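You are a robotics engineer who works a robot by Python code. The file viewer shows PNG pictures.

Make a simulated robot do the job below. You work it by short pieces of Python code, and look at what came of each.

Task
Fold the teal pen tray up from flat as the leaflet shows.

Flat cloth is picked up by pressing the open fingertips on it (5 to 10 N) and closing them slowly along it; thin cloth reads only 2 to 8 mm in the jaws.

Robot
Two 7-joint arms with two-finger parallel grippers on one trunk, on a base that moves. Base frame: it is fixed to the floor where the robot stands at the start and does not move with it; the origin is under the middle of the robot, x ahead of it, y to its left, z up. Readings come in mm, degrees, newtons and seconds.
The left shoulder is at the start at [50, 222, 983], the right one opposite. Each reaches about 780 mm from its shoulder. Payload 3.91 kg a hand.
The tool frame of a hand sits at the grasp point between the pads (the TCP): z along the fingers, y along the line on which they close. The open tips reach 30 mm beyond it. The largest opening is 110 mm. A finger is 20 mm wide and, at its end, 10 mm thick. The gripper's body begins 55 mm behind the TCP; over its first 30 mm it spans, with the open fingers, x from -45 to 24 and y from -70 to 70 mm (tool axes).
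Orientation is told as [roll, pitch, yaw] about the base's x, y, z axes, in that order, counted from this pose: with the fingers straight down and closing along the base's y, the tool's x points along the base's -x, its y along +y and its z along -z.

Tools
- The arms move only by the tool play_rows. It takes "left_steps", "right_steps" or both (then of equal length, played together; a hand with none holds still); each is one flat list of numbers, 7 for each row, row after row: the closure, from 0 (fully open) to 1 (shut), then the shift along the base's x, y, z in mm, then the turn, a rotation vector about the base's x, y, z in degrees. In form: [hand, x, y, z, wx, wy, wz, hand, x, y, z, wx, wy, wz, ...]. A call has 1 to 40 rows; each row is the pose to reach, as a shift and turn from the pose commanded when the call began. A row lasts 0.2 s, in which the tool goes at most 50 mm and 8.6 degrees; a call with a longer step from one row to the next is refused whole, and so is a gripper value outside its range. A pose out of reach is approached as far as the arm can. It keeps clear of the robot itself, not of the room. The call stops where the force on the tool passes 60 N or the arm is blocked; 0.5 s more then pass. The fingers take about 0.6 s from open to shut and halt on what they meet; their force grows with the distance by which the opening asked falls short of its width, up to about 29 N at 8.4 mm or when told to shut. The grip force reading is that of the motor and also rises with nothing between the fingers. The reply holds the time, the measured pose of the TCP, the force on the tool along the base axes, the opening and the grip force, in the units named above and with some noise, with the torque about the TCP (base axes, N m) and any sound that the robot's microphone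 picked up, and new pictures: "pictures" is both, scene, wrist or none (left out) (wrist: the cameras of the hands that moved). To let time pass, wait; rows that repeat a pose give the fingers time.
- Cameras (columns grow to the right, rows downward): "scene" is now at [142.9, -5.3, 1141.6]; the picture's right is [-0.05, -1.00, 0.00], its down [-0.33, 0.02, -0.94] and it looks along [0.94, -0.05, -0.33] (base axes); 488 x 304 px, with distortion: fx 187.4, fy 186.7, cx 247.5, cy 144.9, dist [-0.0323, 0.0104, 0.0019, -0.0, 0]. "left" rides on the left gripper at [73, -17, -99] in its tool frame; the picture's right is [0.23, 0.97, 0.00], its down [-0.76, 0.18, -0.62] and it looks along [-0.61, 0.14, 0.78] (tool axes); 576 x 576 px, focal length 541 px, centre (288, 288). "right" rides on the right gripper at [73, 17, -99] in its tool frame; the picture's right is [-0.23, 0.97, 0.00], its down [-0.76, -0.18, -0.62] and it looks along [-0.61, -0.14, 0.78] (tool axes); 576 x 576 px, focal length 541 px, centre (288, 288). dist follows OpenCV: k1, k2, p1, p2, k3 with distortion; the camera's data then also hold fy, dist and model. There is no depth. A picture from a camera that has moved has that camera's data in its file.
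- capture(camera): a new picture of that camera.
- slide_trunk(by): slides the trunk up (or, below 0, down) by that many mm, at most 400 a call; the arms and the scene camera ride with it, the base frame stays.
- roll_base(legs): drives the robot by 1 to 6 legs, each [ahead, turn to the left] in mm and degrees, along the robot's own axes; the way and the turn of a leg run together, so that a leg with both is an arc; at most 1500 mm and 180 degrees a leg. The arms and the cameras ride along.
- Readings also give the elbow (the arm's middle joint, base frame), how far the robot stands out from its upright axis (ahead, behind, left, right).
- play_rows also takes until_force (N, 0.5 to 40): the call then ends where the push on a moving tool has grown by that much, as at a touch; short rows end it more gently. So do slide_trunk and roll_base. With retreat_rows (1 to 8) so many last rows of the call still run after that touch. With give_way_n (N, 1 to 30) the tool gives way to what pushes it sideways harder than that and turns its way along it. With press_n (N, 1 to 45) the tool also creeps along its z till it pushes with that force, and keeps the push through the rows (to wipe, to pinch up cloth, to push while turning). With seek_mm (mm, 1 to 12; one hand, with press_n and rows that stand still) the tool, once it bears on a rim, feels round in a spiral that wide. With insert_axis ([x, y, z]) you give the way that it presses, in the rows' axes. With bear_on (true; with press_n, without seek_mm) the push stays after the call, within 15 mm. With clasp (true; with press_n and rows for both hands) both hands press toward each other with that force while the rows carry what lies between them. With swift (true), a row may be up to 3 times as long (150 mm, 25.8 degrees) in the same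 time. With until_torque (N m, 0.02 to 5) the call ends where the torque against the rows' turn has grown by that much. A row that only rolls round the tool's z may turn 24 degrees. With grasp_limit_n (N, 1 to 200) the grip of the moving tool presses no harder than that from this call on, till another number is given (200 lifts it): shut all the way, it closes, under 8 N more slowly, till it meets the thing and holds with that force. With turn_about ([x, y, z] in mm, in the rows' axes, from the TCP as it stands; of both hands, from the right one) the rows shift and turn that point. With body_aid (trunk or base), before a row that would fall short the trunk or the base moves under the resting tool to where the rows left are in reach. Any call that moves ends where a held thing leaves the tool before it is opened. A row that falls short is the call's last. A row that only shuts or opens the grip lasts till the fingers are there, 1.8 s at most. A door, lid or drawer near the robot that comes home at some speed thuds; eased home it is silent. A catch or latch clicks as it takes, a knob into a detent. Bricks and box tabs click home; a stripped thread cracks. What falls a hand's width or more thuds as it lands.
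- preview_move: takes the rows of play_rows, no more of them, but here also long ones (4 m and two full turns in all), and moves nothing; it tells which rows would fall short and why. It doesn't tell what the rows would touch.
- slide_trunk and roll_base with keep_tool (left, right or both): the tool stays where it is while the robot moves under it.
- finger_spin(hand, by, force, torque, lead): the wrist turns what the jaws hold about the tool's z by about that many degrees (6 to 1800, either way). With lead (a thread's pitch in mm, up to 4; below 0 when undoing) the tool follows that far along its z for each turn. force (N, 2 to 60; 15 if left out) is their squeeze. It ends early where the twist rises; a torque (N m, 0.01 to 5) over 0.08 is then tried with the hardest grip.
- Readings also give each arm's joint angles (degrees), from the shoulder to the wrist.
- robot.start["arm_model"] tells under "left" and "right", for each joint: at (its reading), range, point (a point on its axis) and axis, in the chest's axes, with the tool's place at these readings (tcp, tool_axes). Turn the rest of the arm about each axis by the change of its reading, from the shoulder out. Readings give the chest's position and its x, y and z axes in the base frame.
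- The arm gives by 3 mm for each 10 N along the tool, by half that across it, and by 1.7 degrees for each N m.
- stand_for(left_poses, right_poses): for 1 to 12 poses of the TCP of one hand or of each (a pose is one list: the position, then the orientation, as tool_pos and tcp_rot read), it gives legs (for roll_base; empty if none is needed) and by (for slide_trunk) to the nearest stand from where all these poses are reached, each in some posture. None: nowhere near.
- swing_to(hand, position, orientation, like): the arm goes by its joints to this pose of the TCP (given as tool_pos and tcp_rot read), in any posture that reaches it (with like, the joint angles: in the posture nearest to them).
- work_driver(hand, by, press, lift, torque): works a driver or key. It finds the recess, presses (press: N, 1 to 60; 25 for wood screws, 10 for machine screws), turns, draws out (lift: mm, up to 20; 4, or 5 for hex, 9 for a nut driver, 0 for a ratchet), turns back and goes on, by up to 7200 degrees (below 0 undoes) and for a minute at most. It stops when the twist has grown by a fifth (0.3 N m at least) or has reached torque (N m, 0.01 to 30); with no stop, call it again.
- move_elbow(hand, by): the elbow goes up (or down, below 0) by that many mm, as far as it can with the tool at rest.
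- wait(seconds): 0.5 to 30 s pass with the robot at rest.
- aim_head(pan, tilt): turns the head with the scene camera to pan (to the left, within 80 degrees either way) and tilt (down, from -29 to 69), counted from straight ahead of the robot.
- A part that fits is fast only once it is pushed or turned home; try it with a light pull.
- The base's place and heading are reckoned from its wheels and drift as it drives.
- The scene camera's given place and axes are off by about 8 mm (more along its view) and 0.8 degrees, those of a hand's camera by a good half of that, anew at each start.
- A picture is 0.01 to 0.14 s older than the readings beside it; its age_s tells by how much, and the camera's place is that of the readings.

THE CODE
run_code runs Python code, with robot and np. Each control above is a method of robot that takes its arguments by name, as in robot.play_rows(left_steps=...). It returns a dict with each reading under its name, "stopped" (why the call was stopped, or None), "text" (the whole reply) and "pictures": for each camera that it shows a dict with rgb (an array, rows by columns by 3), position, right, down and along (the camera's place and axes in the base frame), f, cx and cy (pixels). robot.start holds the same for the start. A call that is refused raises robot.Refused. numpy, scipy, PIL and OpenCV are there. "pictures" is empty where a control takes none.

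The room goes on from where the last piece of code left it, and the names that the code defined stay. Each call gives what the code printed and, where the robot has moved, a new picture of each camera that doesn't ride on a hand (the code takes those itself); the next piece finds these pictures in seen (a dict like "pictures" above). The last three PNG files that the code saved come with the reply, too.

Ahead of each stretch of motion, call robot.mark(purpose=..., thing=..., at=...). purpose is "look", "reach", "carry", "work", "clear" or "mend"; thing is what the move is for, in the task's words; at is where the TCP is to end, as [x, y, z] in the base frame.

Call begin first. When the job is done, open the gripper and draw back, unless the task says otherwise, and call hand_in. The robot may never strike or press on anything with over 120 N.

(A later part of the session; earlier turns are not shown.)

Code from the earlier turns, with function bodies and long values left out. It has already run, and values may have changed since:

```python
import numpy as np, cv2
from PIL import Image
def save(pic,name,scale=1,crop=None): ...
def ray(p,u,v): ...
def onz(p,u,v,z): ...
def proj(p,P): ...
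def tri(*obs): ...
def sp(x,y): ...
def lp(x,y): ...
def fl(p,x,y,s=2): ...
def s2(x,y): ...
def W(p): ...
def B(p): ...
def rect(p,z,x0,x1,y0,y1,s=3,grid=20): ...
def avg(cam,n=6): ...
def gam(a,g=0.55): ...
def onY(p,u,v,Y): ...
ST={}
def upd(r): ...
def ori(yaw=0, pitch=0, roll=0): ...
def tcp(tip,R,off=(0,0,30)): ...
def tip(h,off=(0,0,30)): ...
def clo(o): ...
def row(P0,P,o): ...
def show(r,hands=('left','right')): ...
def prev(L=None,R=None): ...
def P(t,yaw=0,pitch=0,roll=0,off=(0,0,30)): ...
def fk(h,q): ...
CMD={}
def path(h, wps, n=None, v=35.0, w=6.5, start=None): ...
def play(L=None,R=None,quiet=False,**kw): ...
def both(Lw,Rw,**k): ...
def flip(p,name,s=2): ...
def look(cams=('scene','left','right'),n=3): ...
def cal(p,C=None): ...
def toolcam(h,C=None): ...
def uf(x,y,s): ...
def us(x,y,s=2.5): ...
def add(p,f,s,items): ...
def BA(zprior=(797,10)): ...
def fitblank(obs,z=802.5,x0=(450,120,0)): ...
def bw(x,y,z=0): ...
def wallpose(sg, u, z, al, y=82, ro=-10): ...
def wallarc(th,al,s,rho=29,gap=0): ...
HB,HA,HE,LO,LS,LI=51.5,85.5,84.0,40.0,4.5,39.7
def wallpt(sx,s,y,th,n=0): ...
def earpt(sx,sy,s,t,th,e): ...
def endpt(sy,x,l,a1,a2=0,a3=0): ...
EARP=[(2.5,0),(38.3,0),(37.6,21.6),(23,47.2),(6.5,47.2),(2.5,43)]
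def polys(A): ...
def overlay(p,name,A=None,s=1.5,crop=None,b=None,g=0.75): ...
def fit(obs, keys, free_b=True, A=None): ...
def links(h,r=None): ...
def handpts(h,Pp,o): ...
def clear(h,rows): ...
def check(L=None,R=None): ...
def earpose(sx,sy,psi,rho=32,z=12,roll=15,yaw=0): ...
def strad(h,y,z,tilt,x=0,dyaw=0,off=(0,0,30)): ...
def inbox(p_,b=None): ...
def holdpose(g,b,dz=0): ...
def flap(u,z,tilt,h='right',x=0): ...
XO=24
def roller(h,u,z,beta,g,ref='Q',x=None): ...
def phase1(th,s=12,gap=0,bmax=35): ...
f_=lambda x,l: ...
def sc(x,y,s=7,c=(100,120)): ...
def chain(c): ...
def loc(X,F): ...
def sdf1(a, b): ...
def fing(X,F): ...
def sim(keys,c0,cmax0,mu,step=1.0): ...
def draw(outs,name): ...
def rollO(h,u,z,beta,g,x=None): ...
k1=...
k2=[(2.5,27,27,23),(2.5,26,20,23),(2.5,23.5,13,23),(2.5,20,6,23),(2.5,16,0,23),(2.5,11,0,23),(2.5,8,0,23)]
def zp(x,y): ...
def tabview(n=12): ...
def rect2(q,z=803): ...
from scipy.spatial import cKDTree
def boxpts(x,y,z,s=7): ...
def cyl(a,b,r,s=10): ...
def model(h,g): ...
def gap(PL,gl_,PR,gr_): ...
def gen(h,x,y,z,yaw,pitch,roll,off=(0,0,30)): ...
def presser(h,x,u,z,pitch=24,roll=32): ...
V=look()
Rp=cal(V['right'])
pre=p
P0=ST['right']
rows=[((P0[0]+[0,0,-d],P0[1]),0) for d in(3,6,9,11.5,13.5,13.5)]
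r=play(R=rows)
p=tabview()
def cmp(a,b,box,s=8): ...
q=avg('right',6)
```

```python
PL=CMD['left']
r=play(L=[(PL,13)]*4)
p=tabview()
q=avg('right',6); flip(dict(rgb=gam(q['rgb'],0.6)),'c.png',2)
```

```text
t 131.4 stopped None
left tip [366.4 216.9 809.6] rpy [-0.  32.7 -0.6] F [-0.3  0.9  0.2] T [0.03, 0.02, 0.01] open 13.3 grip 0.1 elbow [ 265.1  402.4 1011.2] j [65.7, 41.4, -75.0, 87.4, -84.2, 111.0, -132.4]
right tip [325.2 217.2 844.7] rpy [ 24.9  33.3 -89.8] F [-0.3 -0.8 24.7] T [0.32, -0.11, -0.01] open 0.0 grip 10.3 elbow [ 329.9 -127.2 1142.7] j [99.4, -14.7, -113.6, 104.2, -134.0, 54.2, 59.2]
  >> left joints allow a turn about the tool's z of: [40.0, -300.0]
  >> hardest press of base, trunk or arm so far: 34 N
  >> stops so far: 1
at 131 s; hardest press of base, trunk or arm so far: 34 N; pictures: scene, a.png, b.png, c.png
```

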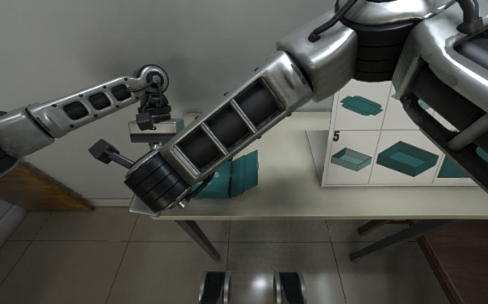

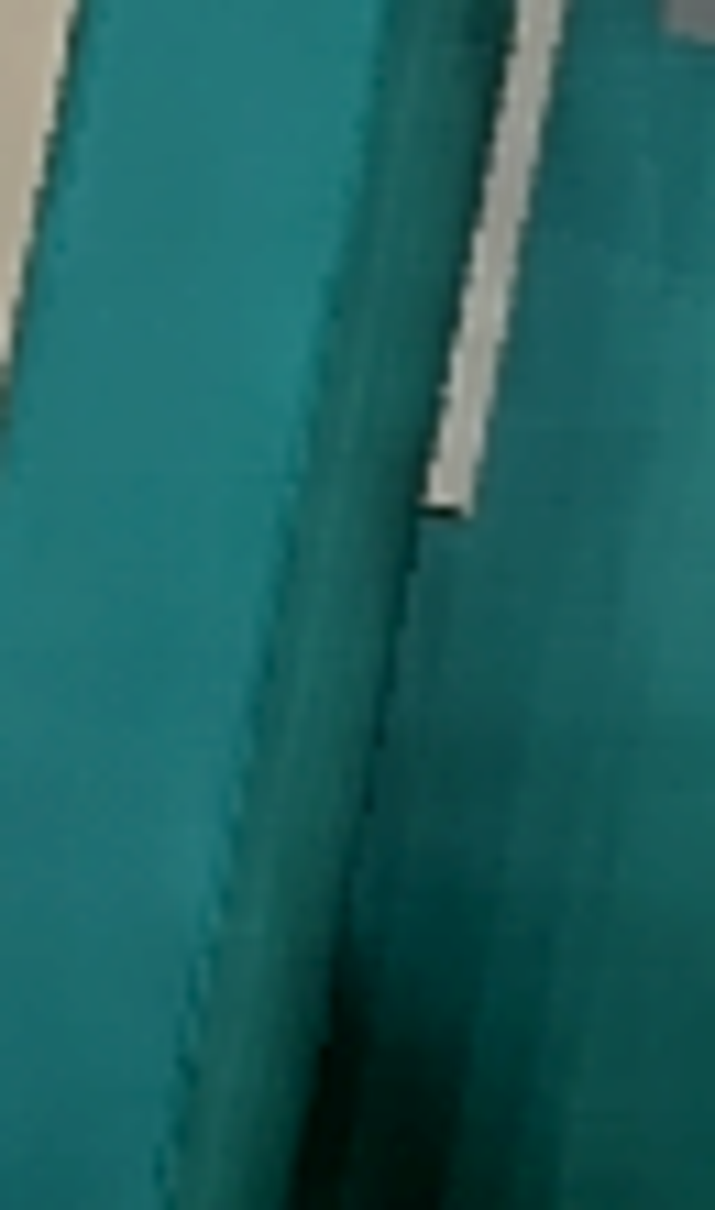

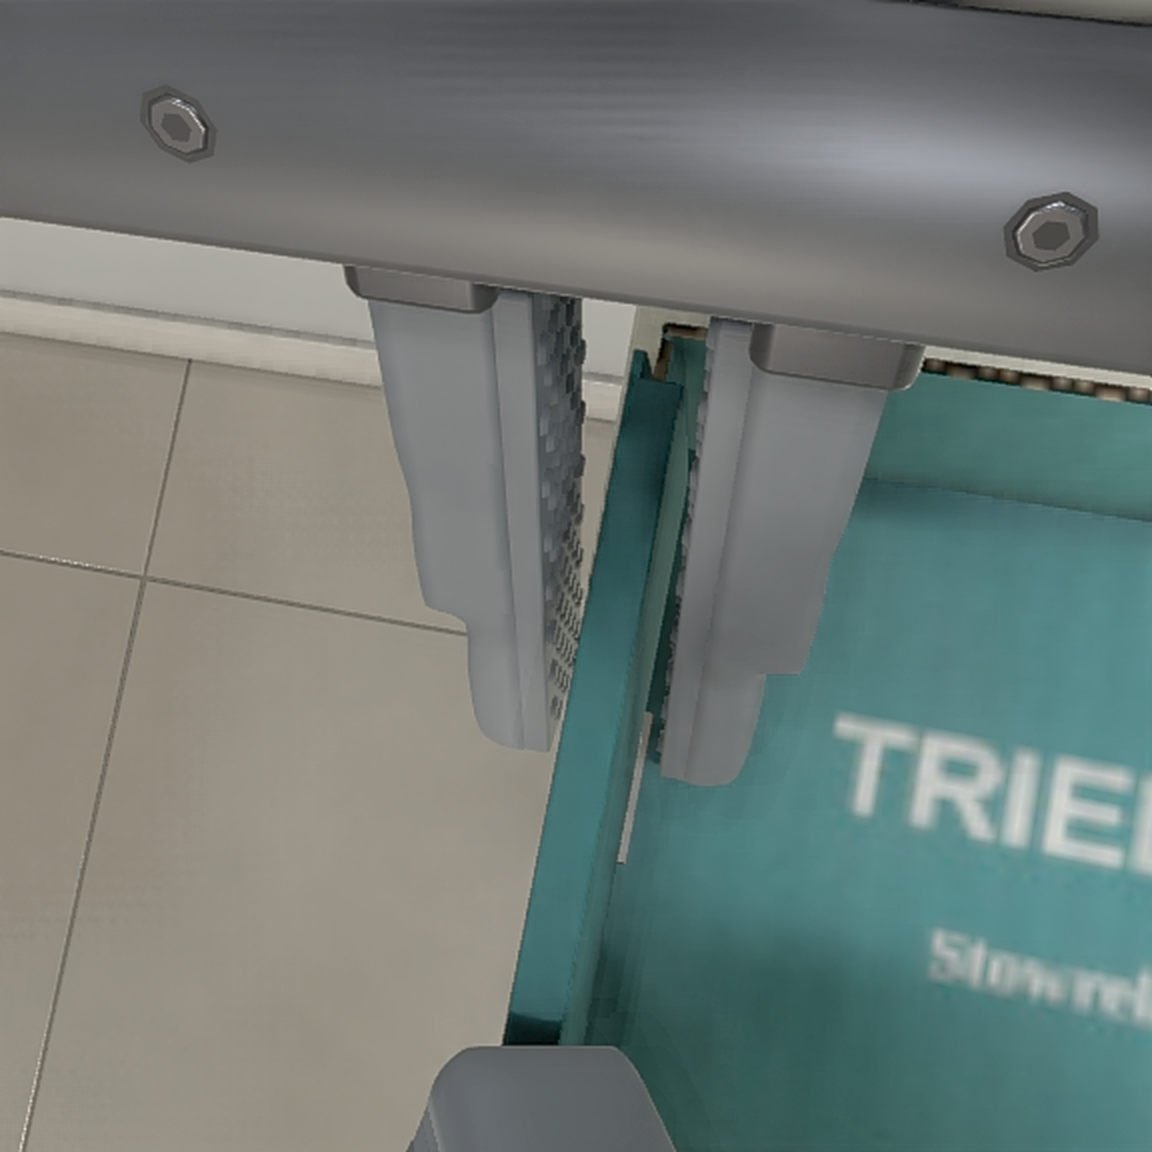

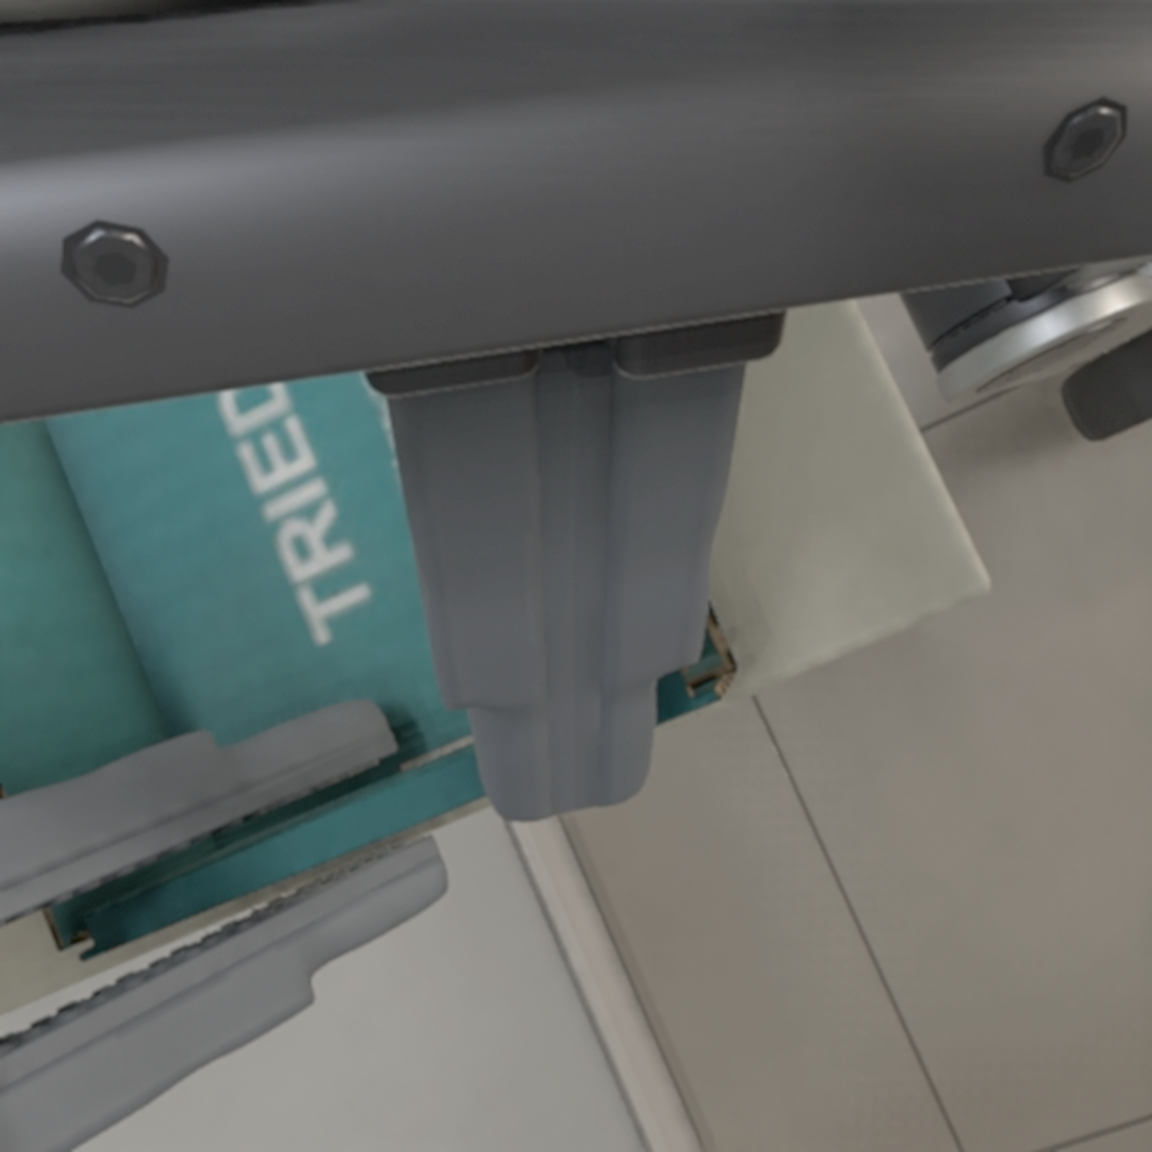

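```python
PR=CMD['right']
robot.mark(purpose='work',thing='left tab: check that it holds',at=B(ST['right'][0]+[0,0,5]).tolist())
r=play(R=[((PR[0]+[0,0,d],PR[1]),0) for d in(5,9,12,14,15.5,17,17)]); print(inbox(tip('right'))-[0,HA,0])
p=tabview()
q=avg('right',6); flip(dict(rgb=gam(q['rgb'],0.6)),'c.png',2)
```

```text
t 132.9 stopped None
left tip [367.  217.3 809.9] rpy [-0.1 32.7 -0.7] F [ 0.1  0.4 -0.1] T [0.02, 0.03, -0.01] open 13.3 grip 0.1 elbow [ 265.1  402.4 1011.2] j [65.8, 41.4, -75.0, 87.4, -84.2, 111.0, -132.4]
right tip [325.8 215.9 850.8] rpy [ 24.   32.1 -90.2] F [-0.2  0.2 -0.1] T [-0.0, -0.02, -0.04] open 0.0 grip 10.1 elbow [ 328.  -131.6 1148.4] j [100.7, -14.6, -112.6, 104.3, -130.7, 54.4, 57.2]
  >> right joints allow a turn about the tool's z of: [160.0, -50.0]
  >> hardest press of base, trunk or arm so far: 34 N
  >> stops so far: 1
[-28.5  -2.   48.8]
at 133 s; hardest press of base, trunk or arm so far: 34 N; pictures: scene, a.png, b.png, c.png
```

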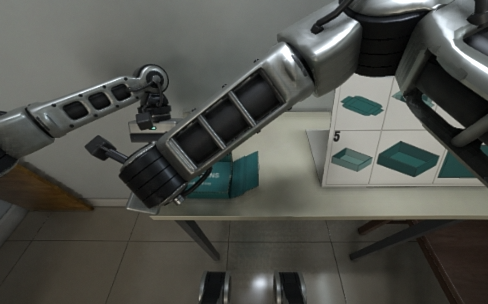

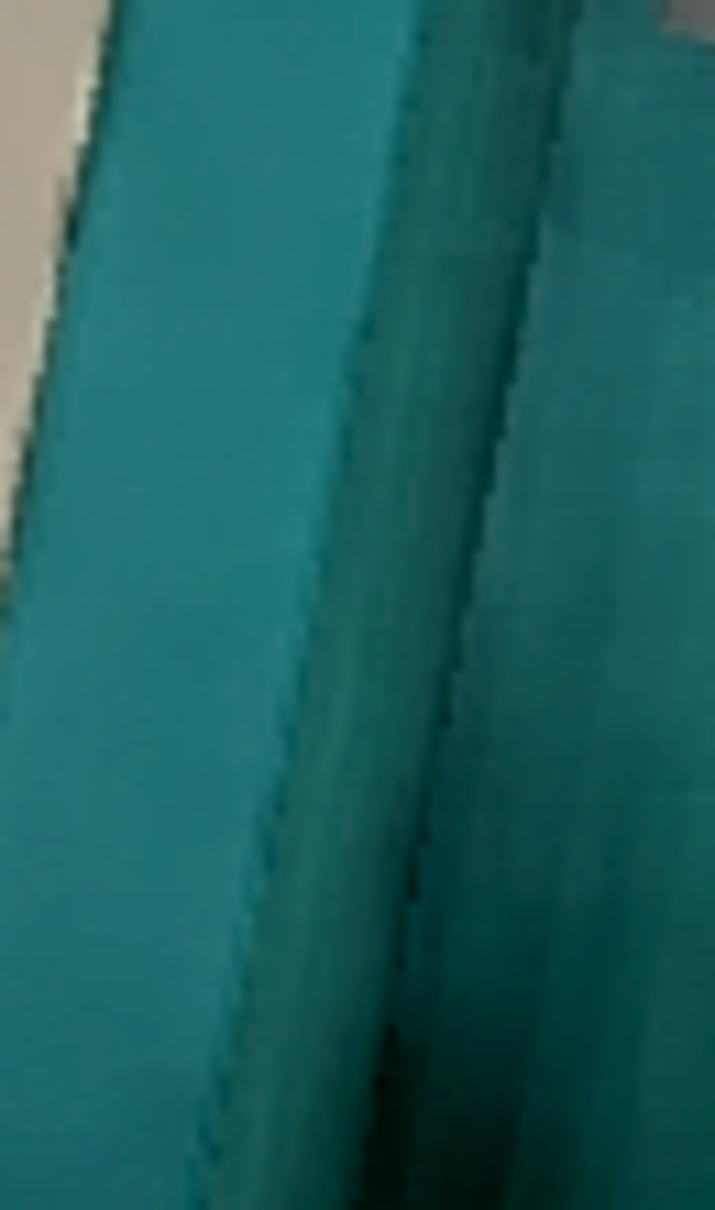

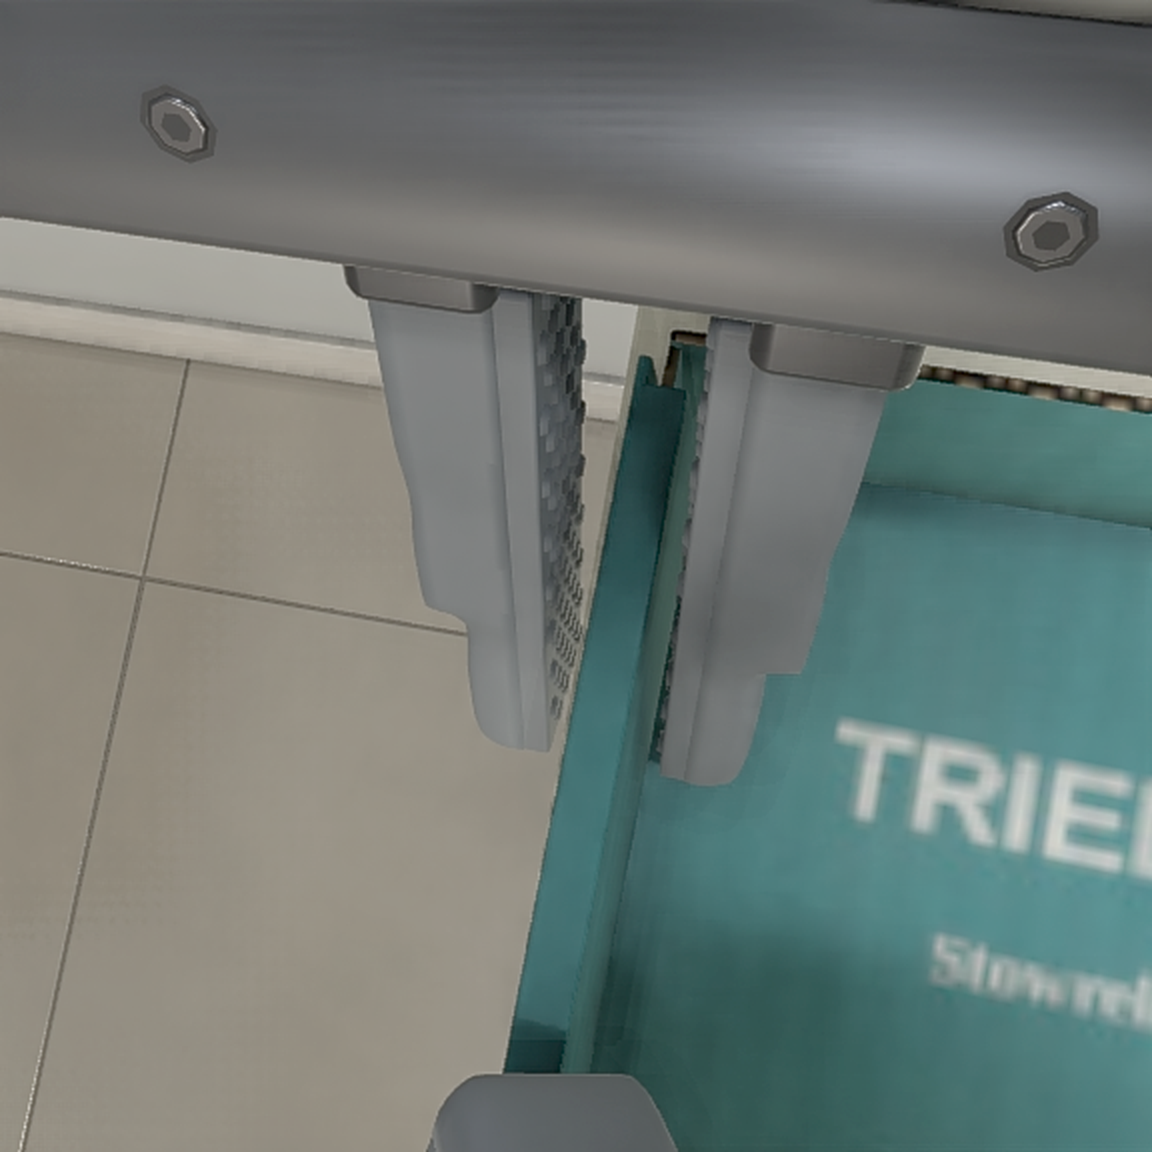

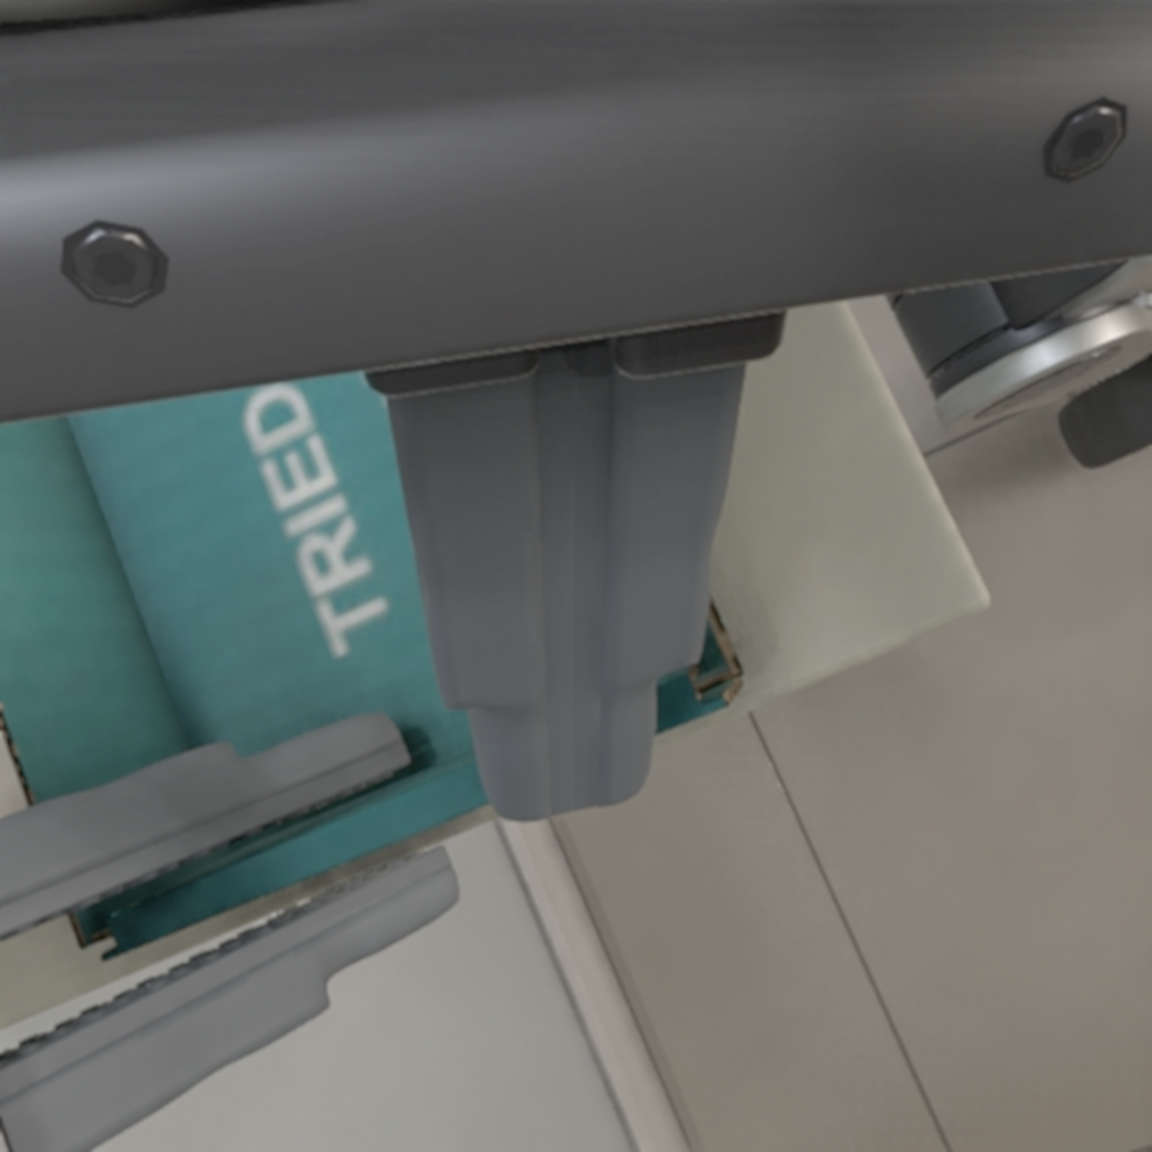

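```python
V=look(n=4)
overlay(V['scene'],'a.png',s=4,crop=(90,60,330,260))
flip(dict(rgb=gam(V['left']['rgb'],0.6)),'b.png',1.6)
flip(dict(rgb=gam(V['right']['rgb'],0.6)),'c.png',1.6)
print(k1,k2,XO)
```

```text
[(84, 38, 21, 30), (74, 36, 24, 30), (62, 34, 27, 30), (51, 31.5, 30, 30), (40, 29, 33, 30), (29, 27.5, 34, 30), (19, 27, 34, 30), (10, 27, 34, 30), (4.5, 27, 33, 30), (2.5, 27, 33, 30)] [(2.5, 27, 27, 23), (2.5, 26, 20, 23), (2.5, 23.5, 13, 23), (2.5, 20, 6, 23), (2.5, 16, 0, 23), (2.5, 11, 0, 23), (2.5, 8, 0, 23)] 24
at 133 s; hardest press of base, trunk or arm so far: 34 N; pictures: a.png, b.png, c.png
```

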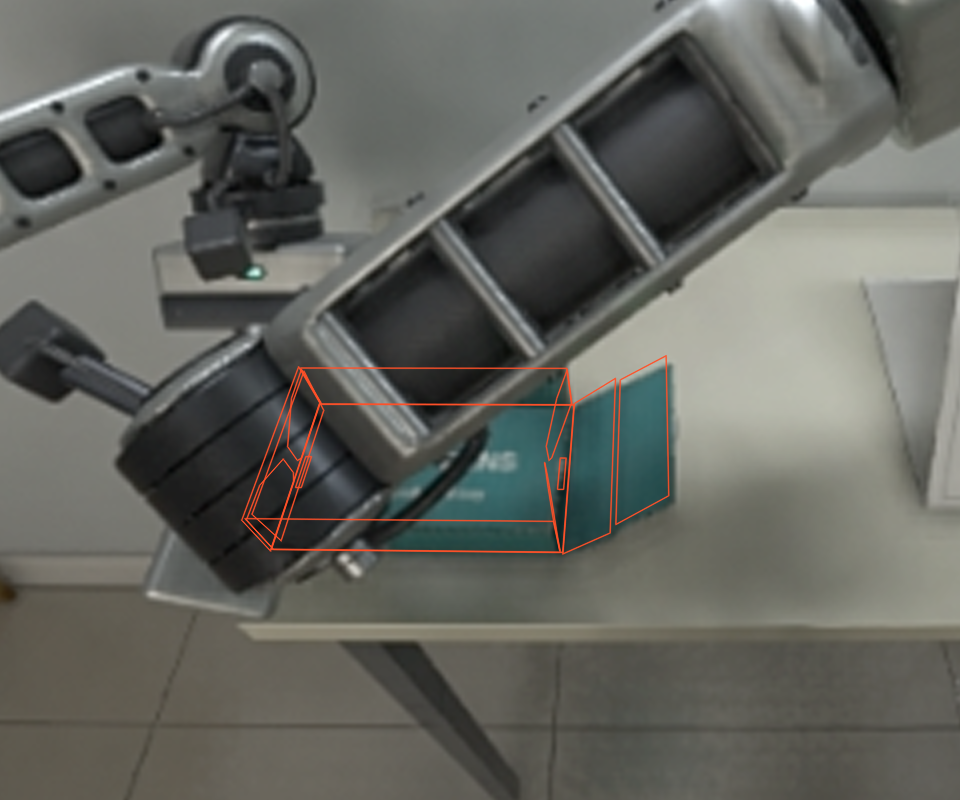

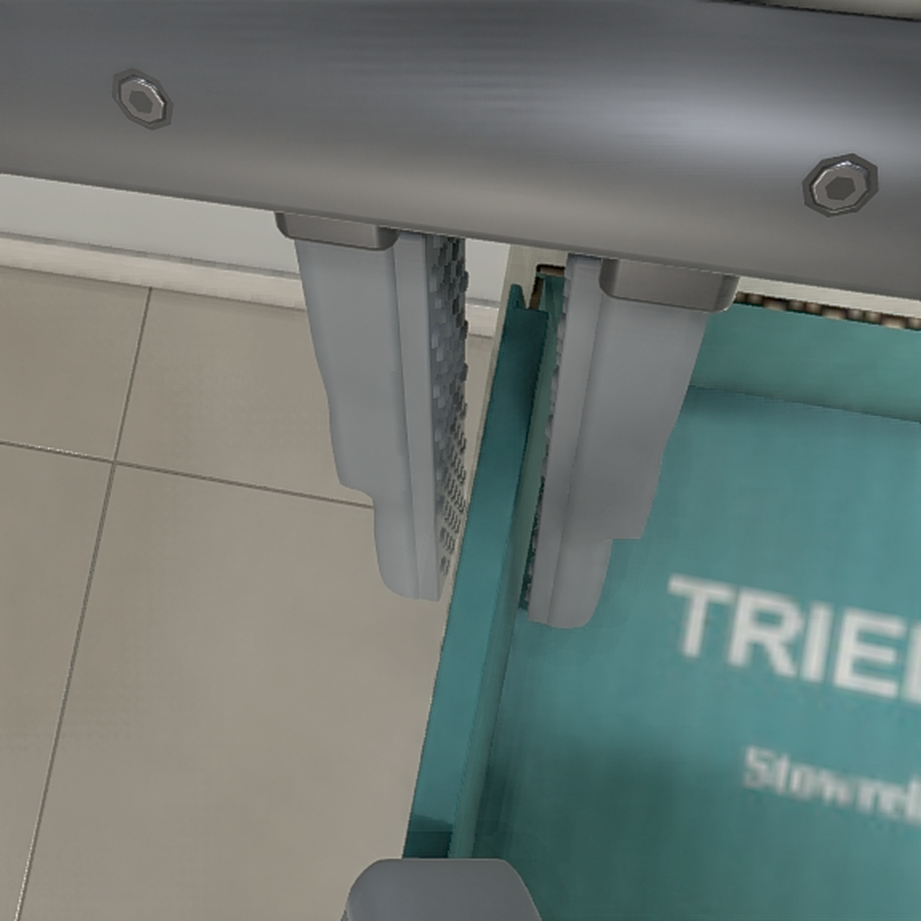

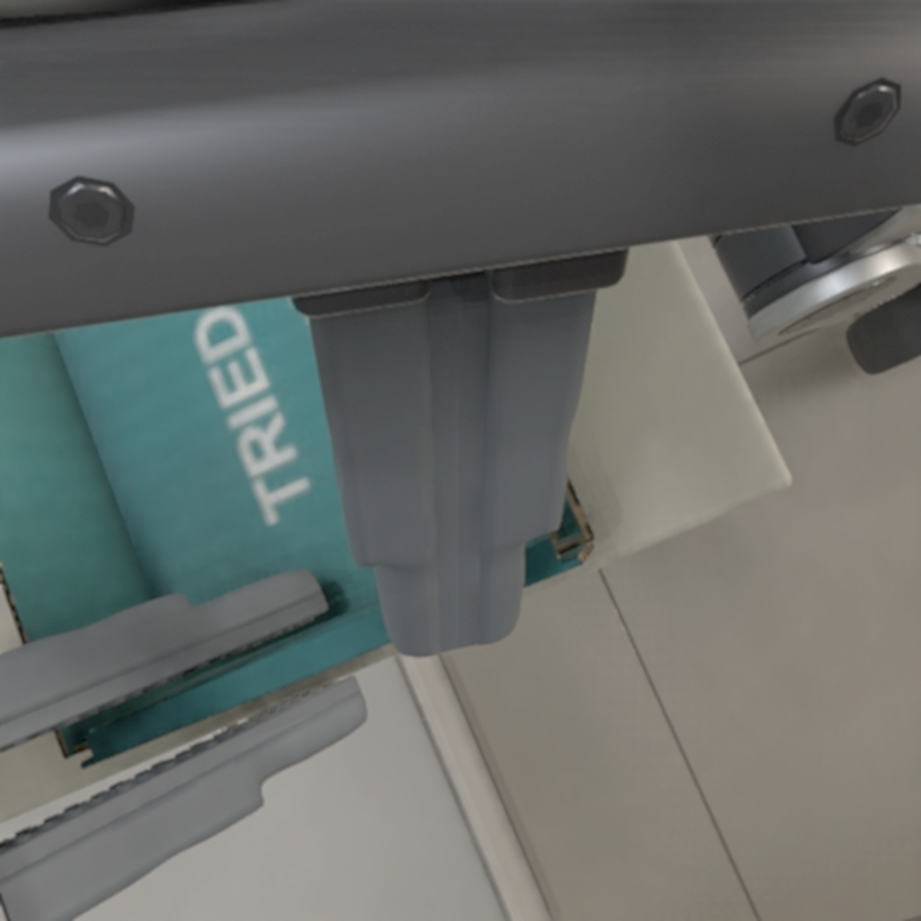

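```python
print(ST['r']['text']); print([k for k in ST['r'].keys()])
robot.mark(purpose='work',thing='teal pen tray: check that the left tab holds',at=[float(x) for x in B(CMD['left'][0])])
r=play(L=[(CMD['left'],24)],grasp_limit_n=14)
print(r['text'])
p=tabview()
```

```text
time: 132.9
left_tool_pos: [688.6, 53.6, 835.1]
left_tcp_rot: [-0.1, 32.7, 8.5]
left_wrist_force: [0.0, 0.4, -0.1]
left_wrist_torque: [0.02, 0.03, -0.01]
left_opening: 13.3
left_gripper_force: 0.1
left_joint angles: [65.8, 41.4, -75.0, 87.4, -84.2, 111.0, -132.4]
left_elbow: [542.4, 217.6, 1011.2]
right_tool_pos: [622.3, 26.9, 874.0]
right_tcp_rot: [24.0, 32.1, -81.0]
right_wrist_force: [-0.2, 0.2, -0.1]
right_wrist_torque: [0.0, -0.02, -0.04]
right_opening: 0.0
right_gripper_force: 10.1
right_joint angles: [100.7, -14.6, -112.6, 104.3, -130.7, 54.4, 57.2]
right_elbow: [689.8, -299.5, 1148.4]
right joints allow a turn about the tool's z of: [160.0, -50.0]
trunk travel left (down, up): [-346.0, 136.0]
robot x, y, heading: [342.2, -218.7, 9.4]
stands out: [546.0, 293.0, 474.0, 293.0]
chest position: [344.6, -222.7, 1104.7]
chest axes: [[0.9876, 0.1568, 0.0], [-0.1568, 0.9876, 0.0], [0.0, 0.0, 1.0]]
head pan, tilt: [-0.1, 50.0]
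hardest press of base, trunk or arm so far: 34 N
stops so far: 1
['stopped', 'text', 'time', 'left_tool_pos', 'left_tcp_rot', 'left_wrist_force', 'left_wrist_torque', 'left_opening', 'left_gripper_force', 'left_joint angles', 'left_elbow', 'right_tool_pos', 'right_tcp_rot', 'right_wrist_force', 'right_wrist_torque', 'right_opening', 'right_gripper_force', 'right_joint angles', 'right_elbow', "right joints allow a turn about the tool's z of", 'trunk travel left (down, up)', 'robot x, y, heading', 'stands out', 'chest position', 'chest axes', 'head pan, tilt', 'hardest press of base, trunk or arm so far', 'stops so far', 'pictures']
t 134.1 stopped None
left tip [367.3 216.2 810.9] rpy [-0.1 32.7 -0.8] F [-0.7  0.1  0.2] T [-0.04, 0.02, -0.03] open 24.3 grip 0.2 elbow [ 265.1  402.4 1011.2] j [65.7, 41.4, -74.9, 87.8, -84.1, 111.0, -132.1]
right tip [325.7 215.9 850.5] rpy [ 24.   32.1 -90.2] F [ 0.1 -0.3  0.4] T [-0.01, 0.02, -0.01] open 0.0 grip 9.2 elbow [ 328.  -131.6 1148.4] j [100.7, -14.6, -112.6, 104.3, -130.7, 54.4, 57.2]
  >> left joints allow a turn about the tool's z of: [40.0, -300.0]
  >> hardest press of base, trunk or arm so far: 34 N
  >> stops so far: 1
time: 134.1
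left_tool_pos: [689.0, 52.6, 836.1]
left_tcp_rot: [-0.1, 32.7, 8.4]
left_wrist_force: [-0.7, 0.0, 0.2]
left_mean force: [-0.24, -0.27, 0.04]
left_wrist_torque: [-0.04, 0.01, -0.03]
left_opening: 24.3
left_gripper_force: 0.2
left_joint angles: [65.7, 41.4, -74.9, 87.8, -84.1, 111.0, -132.1]
left_elbow: [542.4, 217.6, 1011.2]
right_tool_pos: [622.2, 26.9, 873.7]
right_tcp_rot: [24.0, 32.1, -81.0]
right_wrist_force: [0.1, -0.3, 0.4]
right_mean force: [0.04, -0.27, 0.03]
right_wrist_torque: [-0.01, 0.02, -0.01]
right_opening: 0.0
right_gripper_force: 9.2
right_joint angles: [100.7, -14.6, -112.6, 104.3, -130.7, 54.4, 57.2]
right_elbow: [689.8, -299.5, 1148.4]
left joints allow a turn about the tool's z of: [40.0, -300.0]
trunk travel left (down, up): [-346.0, 136.0]
robot x, y, heading: [342.2, -218.7, 9.4]
stands out: [545.0, 293.0, 474.0, 293.0]
chest position: [344.6, -222.7, 1104.8]
chest axes: [[0.9876, 0.1568, 0.0], [-0.1568, 0.9876, 0.0], [0.0, 0.0, 1.0]]
head pan, tilt: [-0.1, 50.0]
hardest press of base, trunk or arm so far: 34 N
stops so far: 1
at 134 s; hardest press of base, trunk or arm so far: 34 N; pictures: scene, a.png, b.png
```

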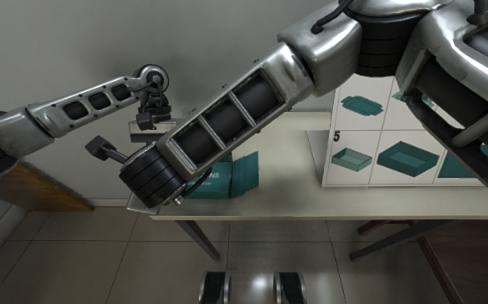

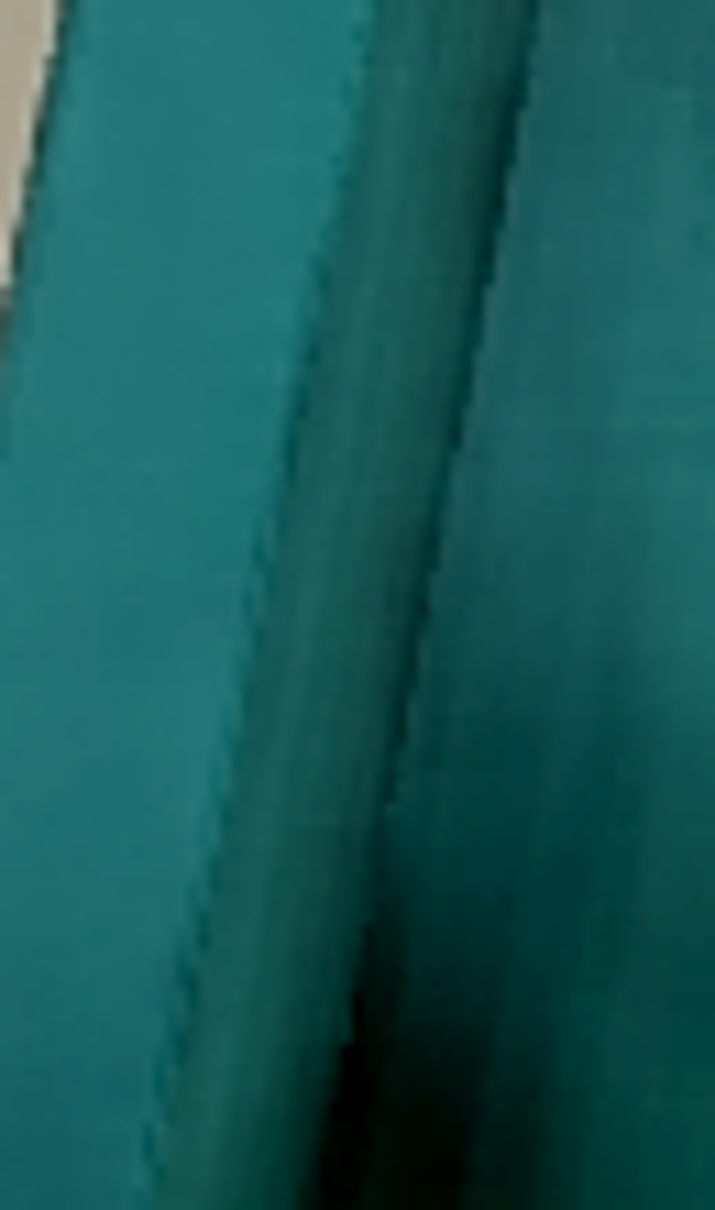

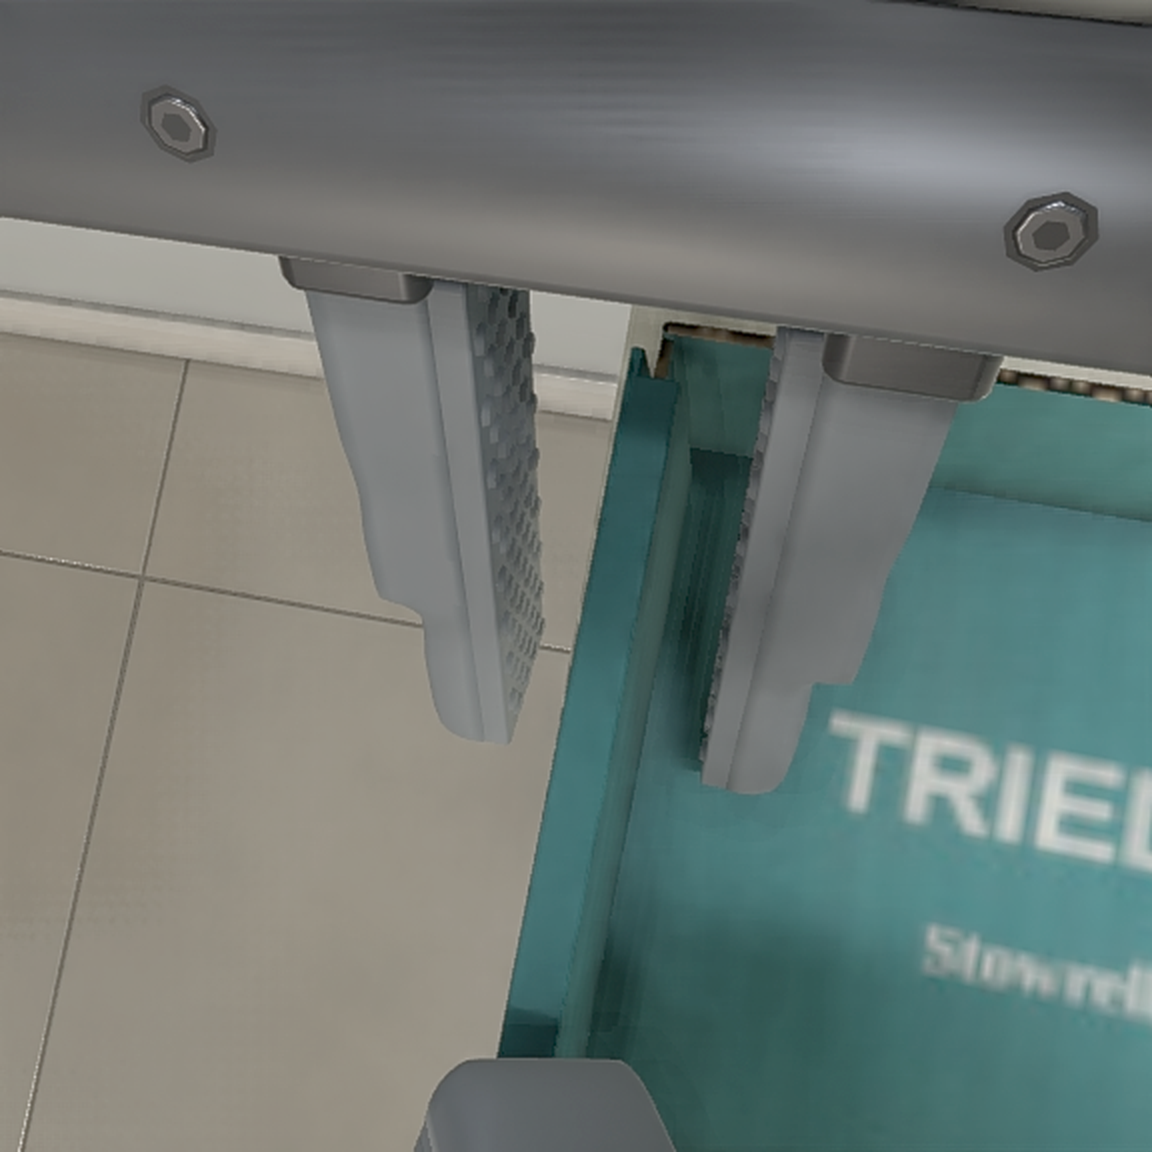

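```python
print(LO,LS,LI,EARP,HE)
for th in (38,41,45,53,60):
    for gp in (0,6):
        q=phase1(th,gap=gp); Pp=roller('right',*q,30,x=12); t=inbox(Pp[0]+Pp[1]@np.array([0,-15,30.]))
        print(th,gp,np.round(q,1),'outer pad u,z',round(-t[1]-HA,1),round(t[2],1))
XO=12
Rr=[rollO('right',*k) for k in k1+k2]
for y0,ro,pi in((10,-20,10),(20,-20,10),(30,-20,10),(20,-25,10),(20,-20,20),(35,-15,10)):
    PL=gen('left',0,y0,3,0,pi,ro)
    m=inbox(PL[0]+model('left',0)@PL[1].T); body=m[(np.abs(m[:,0])<62)&(m[:,1]>70)&(m[:,1]<95)]
    print(y0,ro,pi,'gap',round(min(gap(PL,0,p,g) for p,g in Rr)),'over left wall',body[:,2].min().round() if len(body) else None)
for yaw,pi,ro in((0,24,-32),(0,30,-25),(0,35,-20),(0,24,-20),(0,30,-32),(90,24,-32),(45,24,-32)):
    PL=gen('left',-30,-(HA-3),47,yaw,pi,ro)
    print(yaw,pi,ro,[round(gap(PL,0,gen('right',12,-(HA-1.5),9,0,rp,0),7)) for rp in(-33,-25,-15)])
```

```text
40.0 4.5 39.7 [(2.5, 0), (38.3, 0), (37.6, 21.6), (23, 47.2), (6.5, 47.2), (2.5, 43)] 84.0
38 0 [66.5 38.4 28.6] outer pad u,z 93.5 16.8
38 6 [71.8 35.5 28.6] outer pad u,z 98.8 14.0
41 0 [64.1 41.8 27. ] outer pad u,z 91.7 21.0
41 6 [69.5 39.1 27. ] outer pad u,z 97.1 18.3
45 0 [60.6 46.1 24.8] outer pad u,z 89.0 26.4
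45 6 [66.1 43.6 24.8] outer pad u,z 94.4 23.9
53 0 [52.8 54.  20.4] outer pad u,z 82.6 36.5
53 6 [58.4 51.9 20.4] outer pad u,z 88.2 34.4
60 0 [45.1 59.8 16.5] outer pad u,z 76.0 44.4
60 6 [50.8 58.1 16.5] outer pad u,z 81.7 42.7
10 -20 10 gap 5 over left wall 58.0
20 -20 10 gap 13 over left wall 60.0
30 -20 10 gap 23 over left wall 65.0
20 -25 10 gap 22 over left wall 57.0
20 -20 20 gap 13 over left wall 53.0
35 -15 10 gap 20 over left wall 70.0
0 24 -32 [22, 1, 1]
0 30 -25 [33, 13, 2]
0 35 -20 [38, 22, 1]
0 24 -20 [25, 4, 1]
0 30 -32 [31, 11, 0]
90 24 -32 [18, 4, 1]
45 24 -32 [17, 3, 2]
at 134 s; hardest press of base, trunk or arm so far: 34 N; pictures: none, as the robot has not moved
```

```python
CMD['right']=None
XO=12
Rw=[(gen('right',-28,70,72,-80,21,31),0),
    (gen('right',-8,-60,88,-35,9,27),20),
    rollO('right',80,76,25,30),
    rollO('right',108,52,25,30),
    rollO('right',101,31,25,30)]
Rw[2]=(gen('right',8,-(HA+66),84,-8,2,25),30)
R=path('right',Rw,v=38,w=6.2); n=len(R); print(n)
Lw=[(gen('left',14,84,58,0,-27,0),24),(gen('left',8,58,58,0,-10,-8),8),(gen('left',1,27,22,0,8,-20),0),(gen('left',0,25,9,0,10,-21),0)]
d=5
L=[(CMD['left'],24)]*d+path('left',Lw,n=n-d,v=38,w=6.2)
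print([round(gap(a[0],a[1],b[0],b[1])) for a,b in zip(L,R)])
check(L,R)
for a,b in zip(L,R):
    print(np.round(inbox(a[0][0]+a[0][1]@[0,0,30])),round(a[1]),np.round(inbox(b[0][0]+b[0][1]@[0,0,30])),round(b[1]))
print(clear('right',[rollO('right',*k) for k in k1+k2]))
```

```text
20
[11, 9, 10, 13, 17, 18, 29, 40, 51, 61, 66, 75, 86, 100, 112, 123, 134, 151, 163, 159]
every row is in reach
left 20 rows clear: wall 78 leaflet 302 body over table 57
right 20 rows clear: wall 199 leaflet 13 body over table 83
[11. 84.  9.] 24 [-29.  80.  58.] 0
[11. 84.  9.] 24 [-28.  75.  68.] 0
[11. 84.  9.] 24 [-28.  69.  73.] 0
[11. 84.  9.] 24 [-27.  61.  76.] 0
[11. 84.  9.] 24 [-26.  50.  78.] 2
[12. 84. 30.] 24 [-24.  38.  81.] 4
[13. 84. 49.] 24 [-22.  23.  83.] 6
[14. 84. 58.] 24 [-19.   6.  85.] 9
[14. 82. 58.] 23 [-16. -12.  87.] 12
[14. 78. 58.] 20 [-13. -32.  88.] 16
[12. 71. 58.] 15 [-10. -50.  88.] 19
[10. 64. 58.] 11 [ -7. -68.  88.] 21
[ 8. 57. 58.] 8 [ -3. -87.  87.] 24
[ 7. 51. 56.] 6 [  -0. -104.   87.] 26
[ 5. 45. 52.] 4 [   3. -121.   86.] 28
[ 4. 39. 45.] 2 [   6. -137.   85.] 30
[ 3. 34. 38.] 1 [   8. -152.   84.] 30
[ 2. 31. 31.] 0 [  11. -170.   75.] 30
[ 1. 27. 23.] 0 [  12. -180.   59.] 30
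[-0. 25.  9.] 0 [  12. -173.   37.] 30
clear: wall 198 leaflet 42 body over table 75
at 134 s; hardest press of base, trunk or arm so far: 34 N; pictures: scene
```

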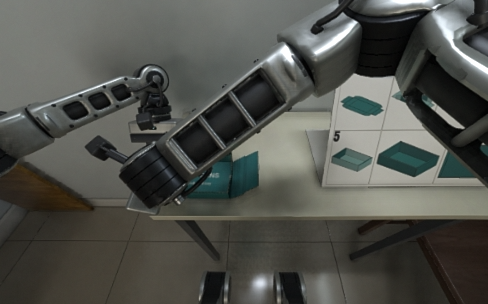

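```python
Rw=[(gen('right',-36,66,68,-80,22,31),0),
    (gen('right',-14,-55,86,-36,10,24),20),
    (gen('right',4,-(HA+66),80,-7,2,17),30),
    rollO('right',103,55,17,30,x=9),
    rollO('right',101,27,20,30)]
R=path('right',Rw,v=38,w=6.2); n=len(R); print(n)
d=5
L=[(CMD['left'],24)]*d+path('left',Lw,n=n-d,v=38,w=6.2)
print(round(gap(CMD['left'],24,ST['right'],0)),[round(gap(a[0],a[1],b[0],b[1])) for a,b in zip(L,R)])
check(L,R)
print([clear('right',[x]).split()[4] for x in R])
# clearance of right fingers to the flap for 38..46 deg
for th in (38,42,46):
    fl=np.array([bw(x,-(HA+l*np.cos(np.radians(th))),l*np.sin(np.radians(th))) for x in range(-48,49,6) for l in np.arange(0,85,3.)])
    o=[]
    for p,g in R[-7:]:
        fp=np.vstack([boxpts((-10,10),(g/2,g/2+10),(0,30),2),boxpts((-10,10),(-g/2-10,-g/2),(0,30),2),boxpts((-10,10),(g/2,g/2+14),(-50,0),2)])
        o.append(round(cKDTree(fl).query(p[0]+fp@p[1].T)[0].min()))
    print(th,o)
```

```text
20
16 [16, 18, 20, 24, 28, 29, 37, 46, 53, 62, 65, 70, 78, 89, 101, 114, 128, 143, 149, 150]
every row is in reach
left 20 rows clear: wall 78 leaflet 302 body over table 57
right 20 rows clear: wall 199 leaflet 27 body over table 81
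['156', '157', '157', '156', '155', '154', '153', '151', '149', '147', '145', '142', '124', '108', '92', '78', '64', '46', '33', '27']
38 [33, 24, 23, 27, 25, 11, 1]
42 [27, 19, 20, 25, 21, 8, 6]
46 [22, 14, 17, 25, 18, 7, 12]
at 134 s; hardest press of base, trunk or arm so far: 34 N; pictures: scene
```

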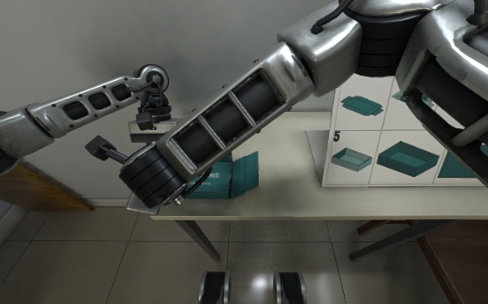

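```python
Rw[-2]=rollO('right',103,56,17,30,x=9); Rw[-1]=rollO('right',104,32,20,30)
R=path('right',Rw,n=20,v=38,w=6.2)
print(clear('right',R))
robot.mark(purpose='reach',thing='teal pen tray: right end flap (left hand holds the floor)',at=[float(x) for x in B(R[-1][0][0])])
r=play(L,R,grasp_limit_n=200)
V=look(n=4)
overlay(V['scene'],'a.png',s=4,crop=(110,90,330,240))
overlay(V['left'],'b.png',s=1.6); overlay(V['right'],'c.png',s=1.6)
```

```text
clear: wall 199 leaflet 24 body over table 81
t 138.8 stopped None
left tip [354.6 158.2 810.8] rpy [-21.2  -9.4   3.1] F [-0.4 -0.4 -0.3] T [0.02, -0.0, 0.01] open 0.0 grip 22.5 elbow [ 173.9  484.5 1041.7] j [61.6, 66.1, -79.4, 130.3, -108.8, 62.5, -114.7]
right tip [365.8 -43.1 838.6] rpy [20.4 -0.1 -0.4] F [-0.8  0.3 -0.2] T [-0.01, -0.02, 0.01] open 29.2 grip 0.1 elbow [ 297.7 -356.  1193.1] j [112.0, 29.8, -127.5, 117.5, -78.0, 38.8, -104.1]
  >> left joints allow a turn about the tool's z of: [60.0, -290.0]
  >> right joints allow a turn about the tool's z of: [290.0, -70.0]
  >> hardest press of base, trunk or arm so far: 34 N
  >> stops so far: 1
at 139 s; hardest press of base, trunk or arm so far: 34 N; pictures: scene, a.png, b.png, c.png
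```

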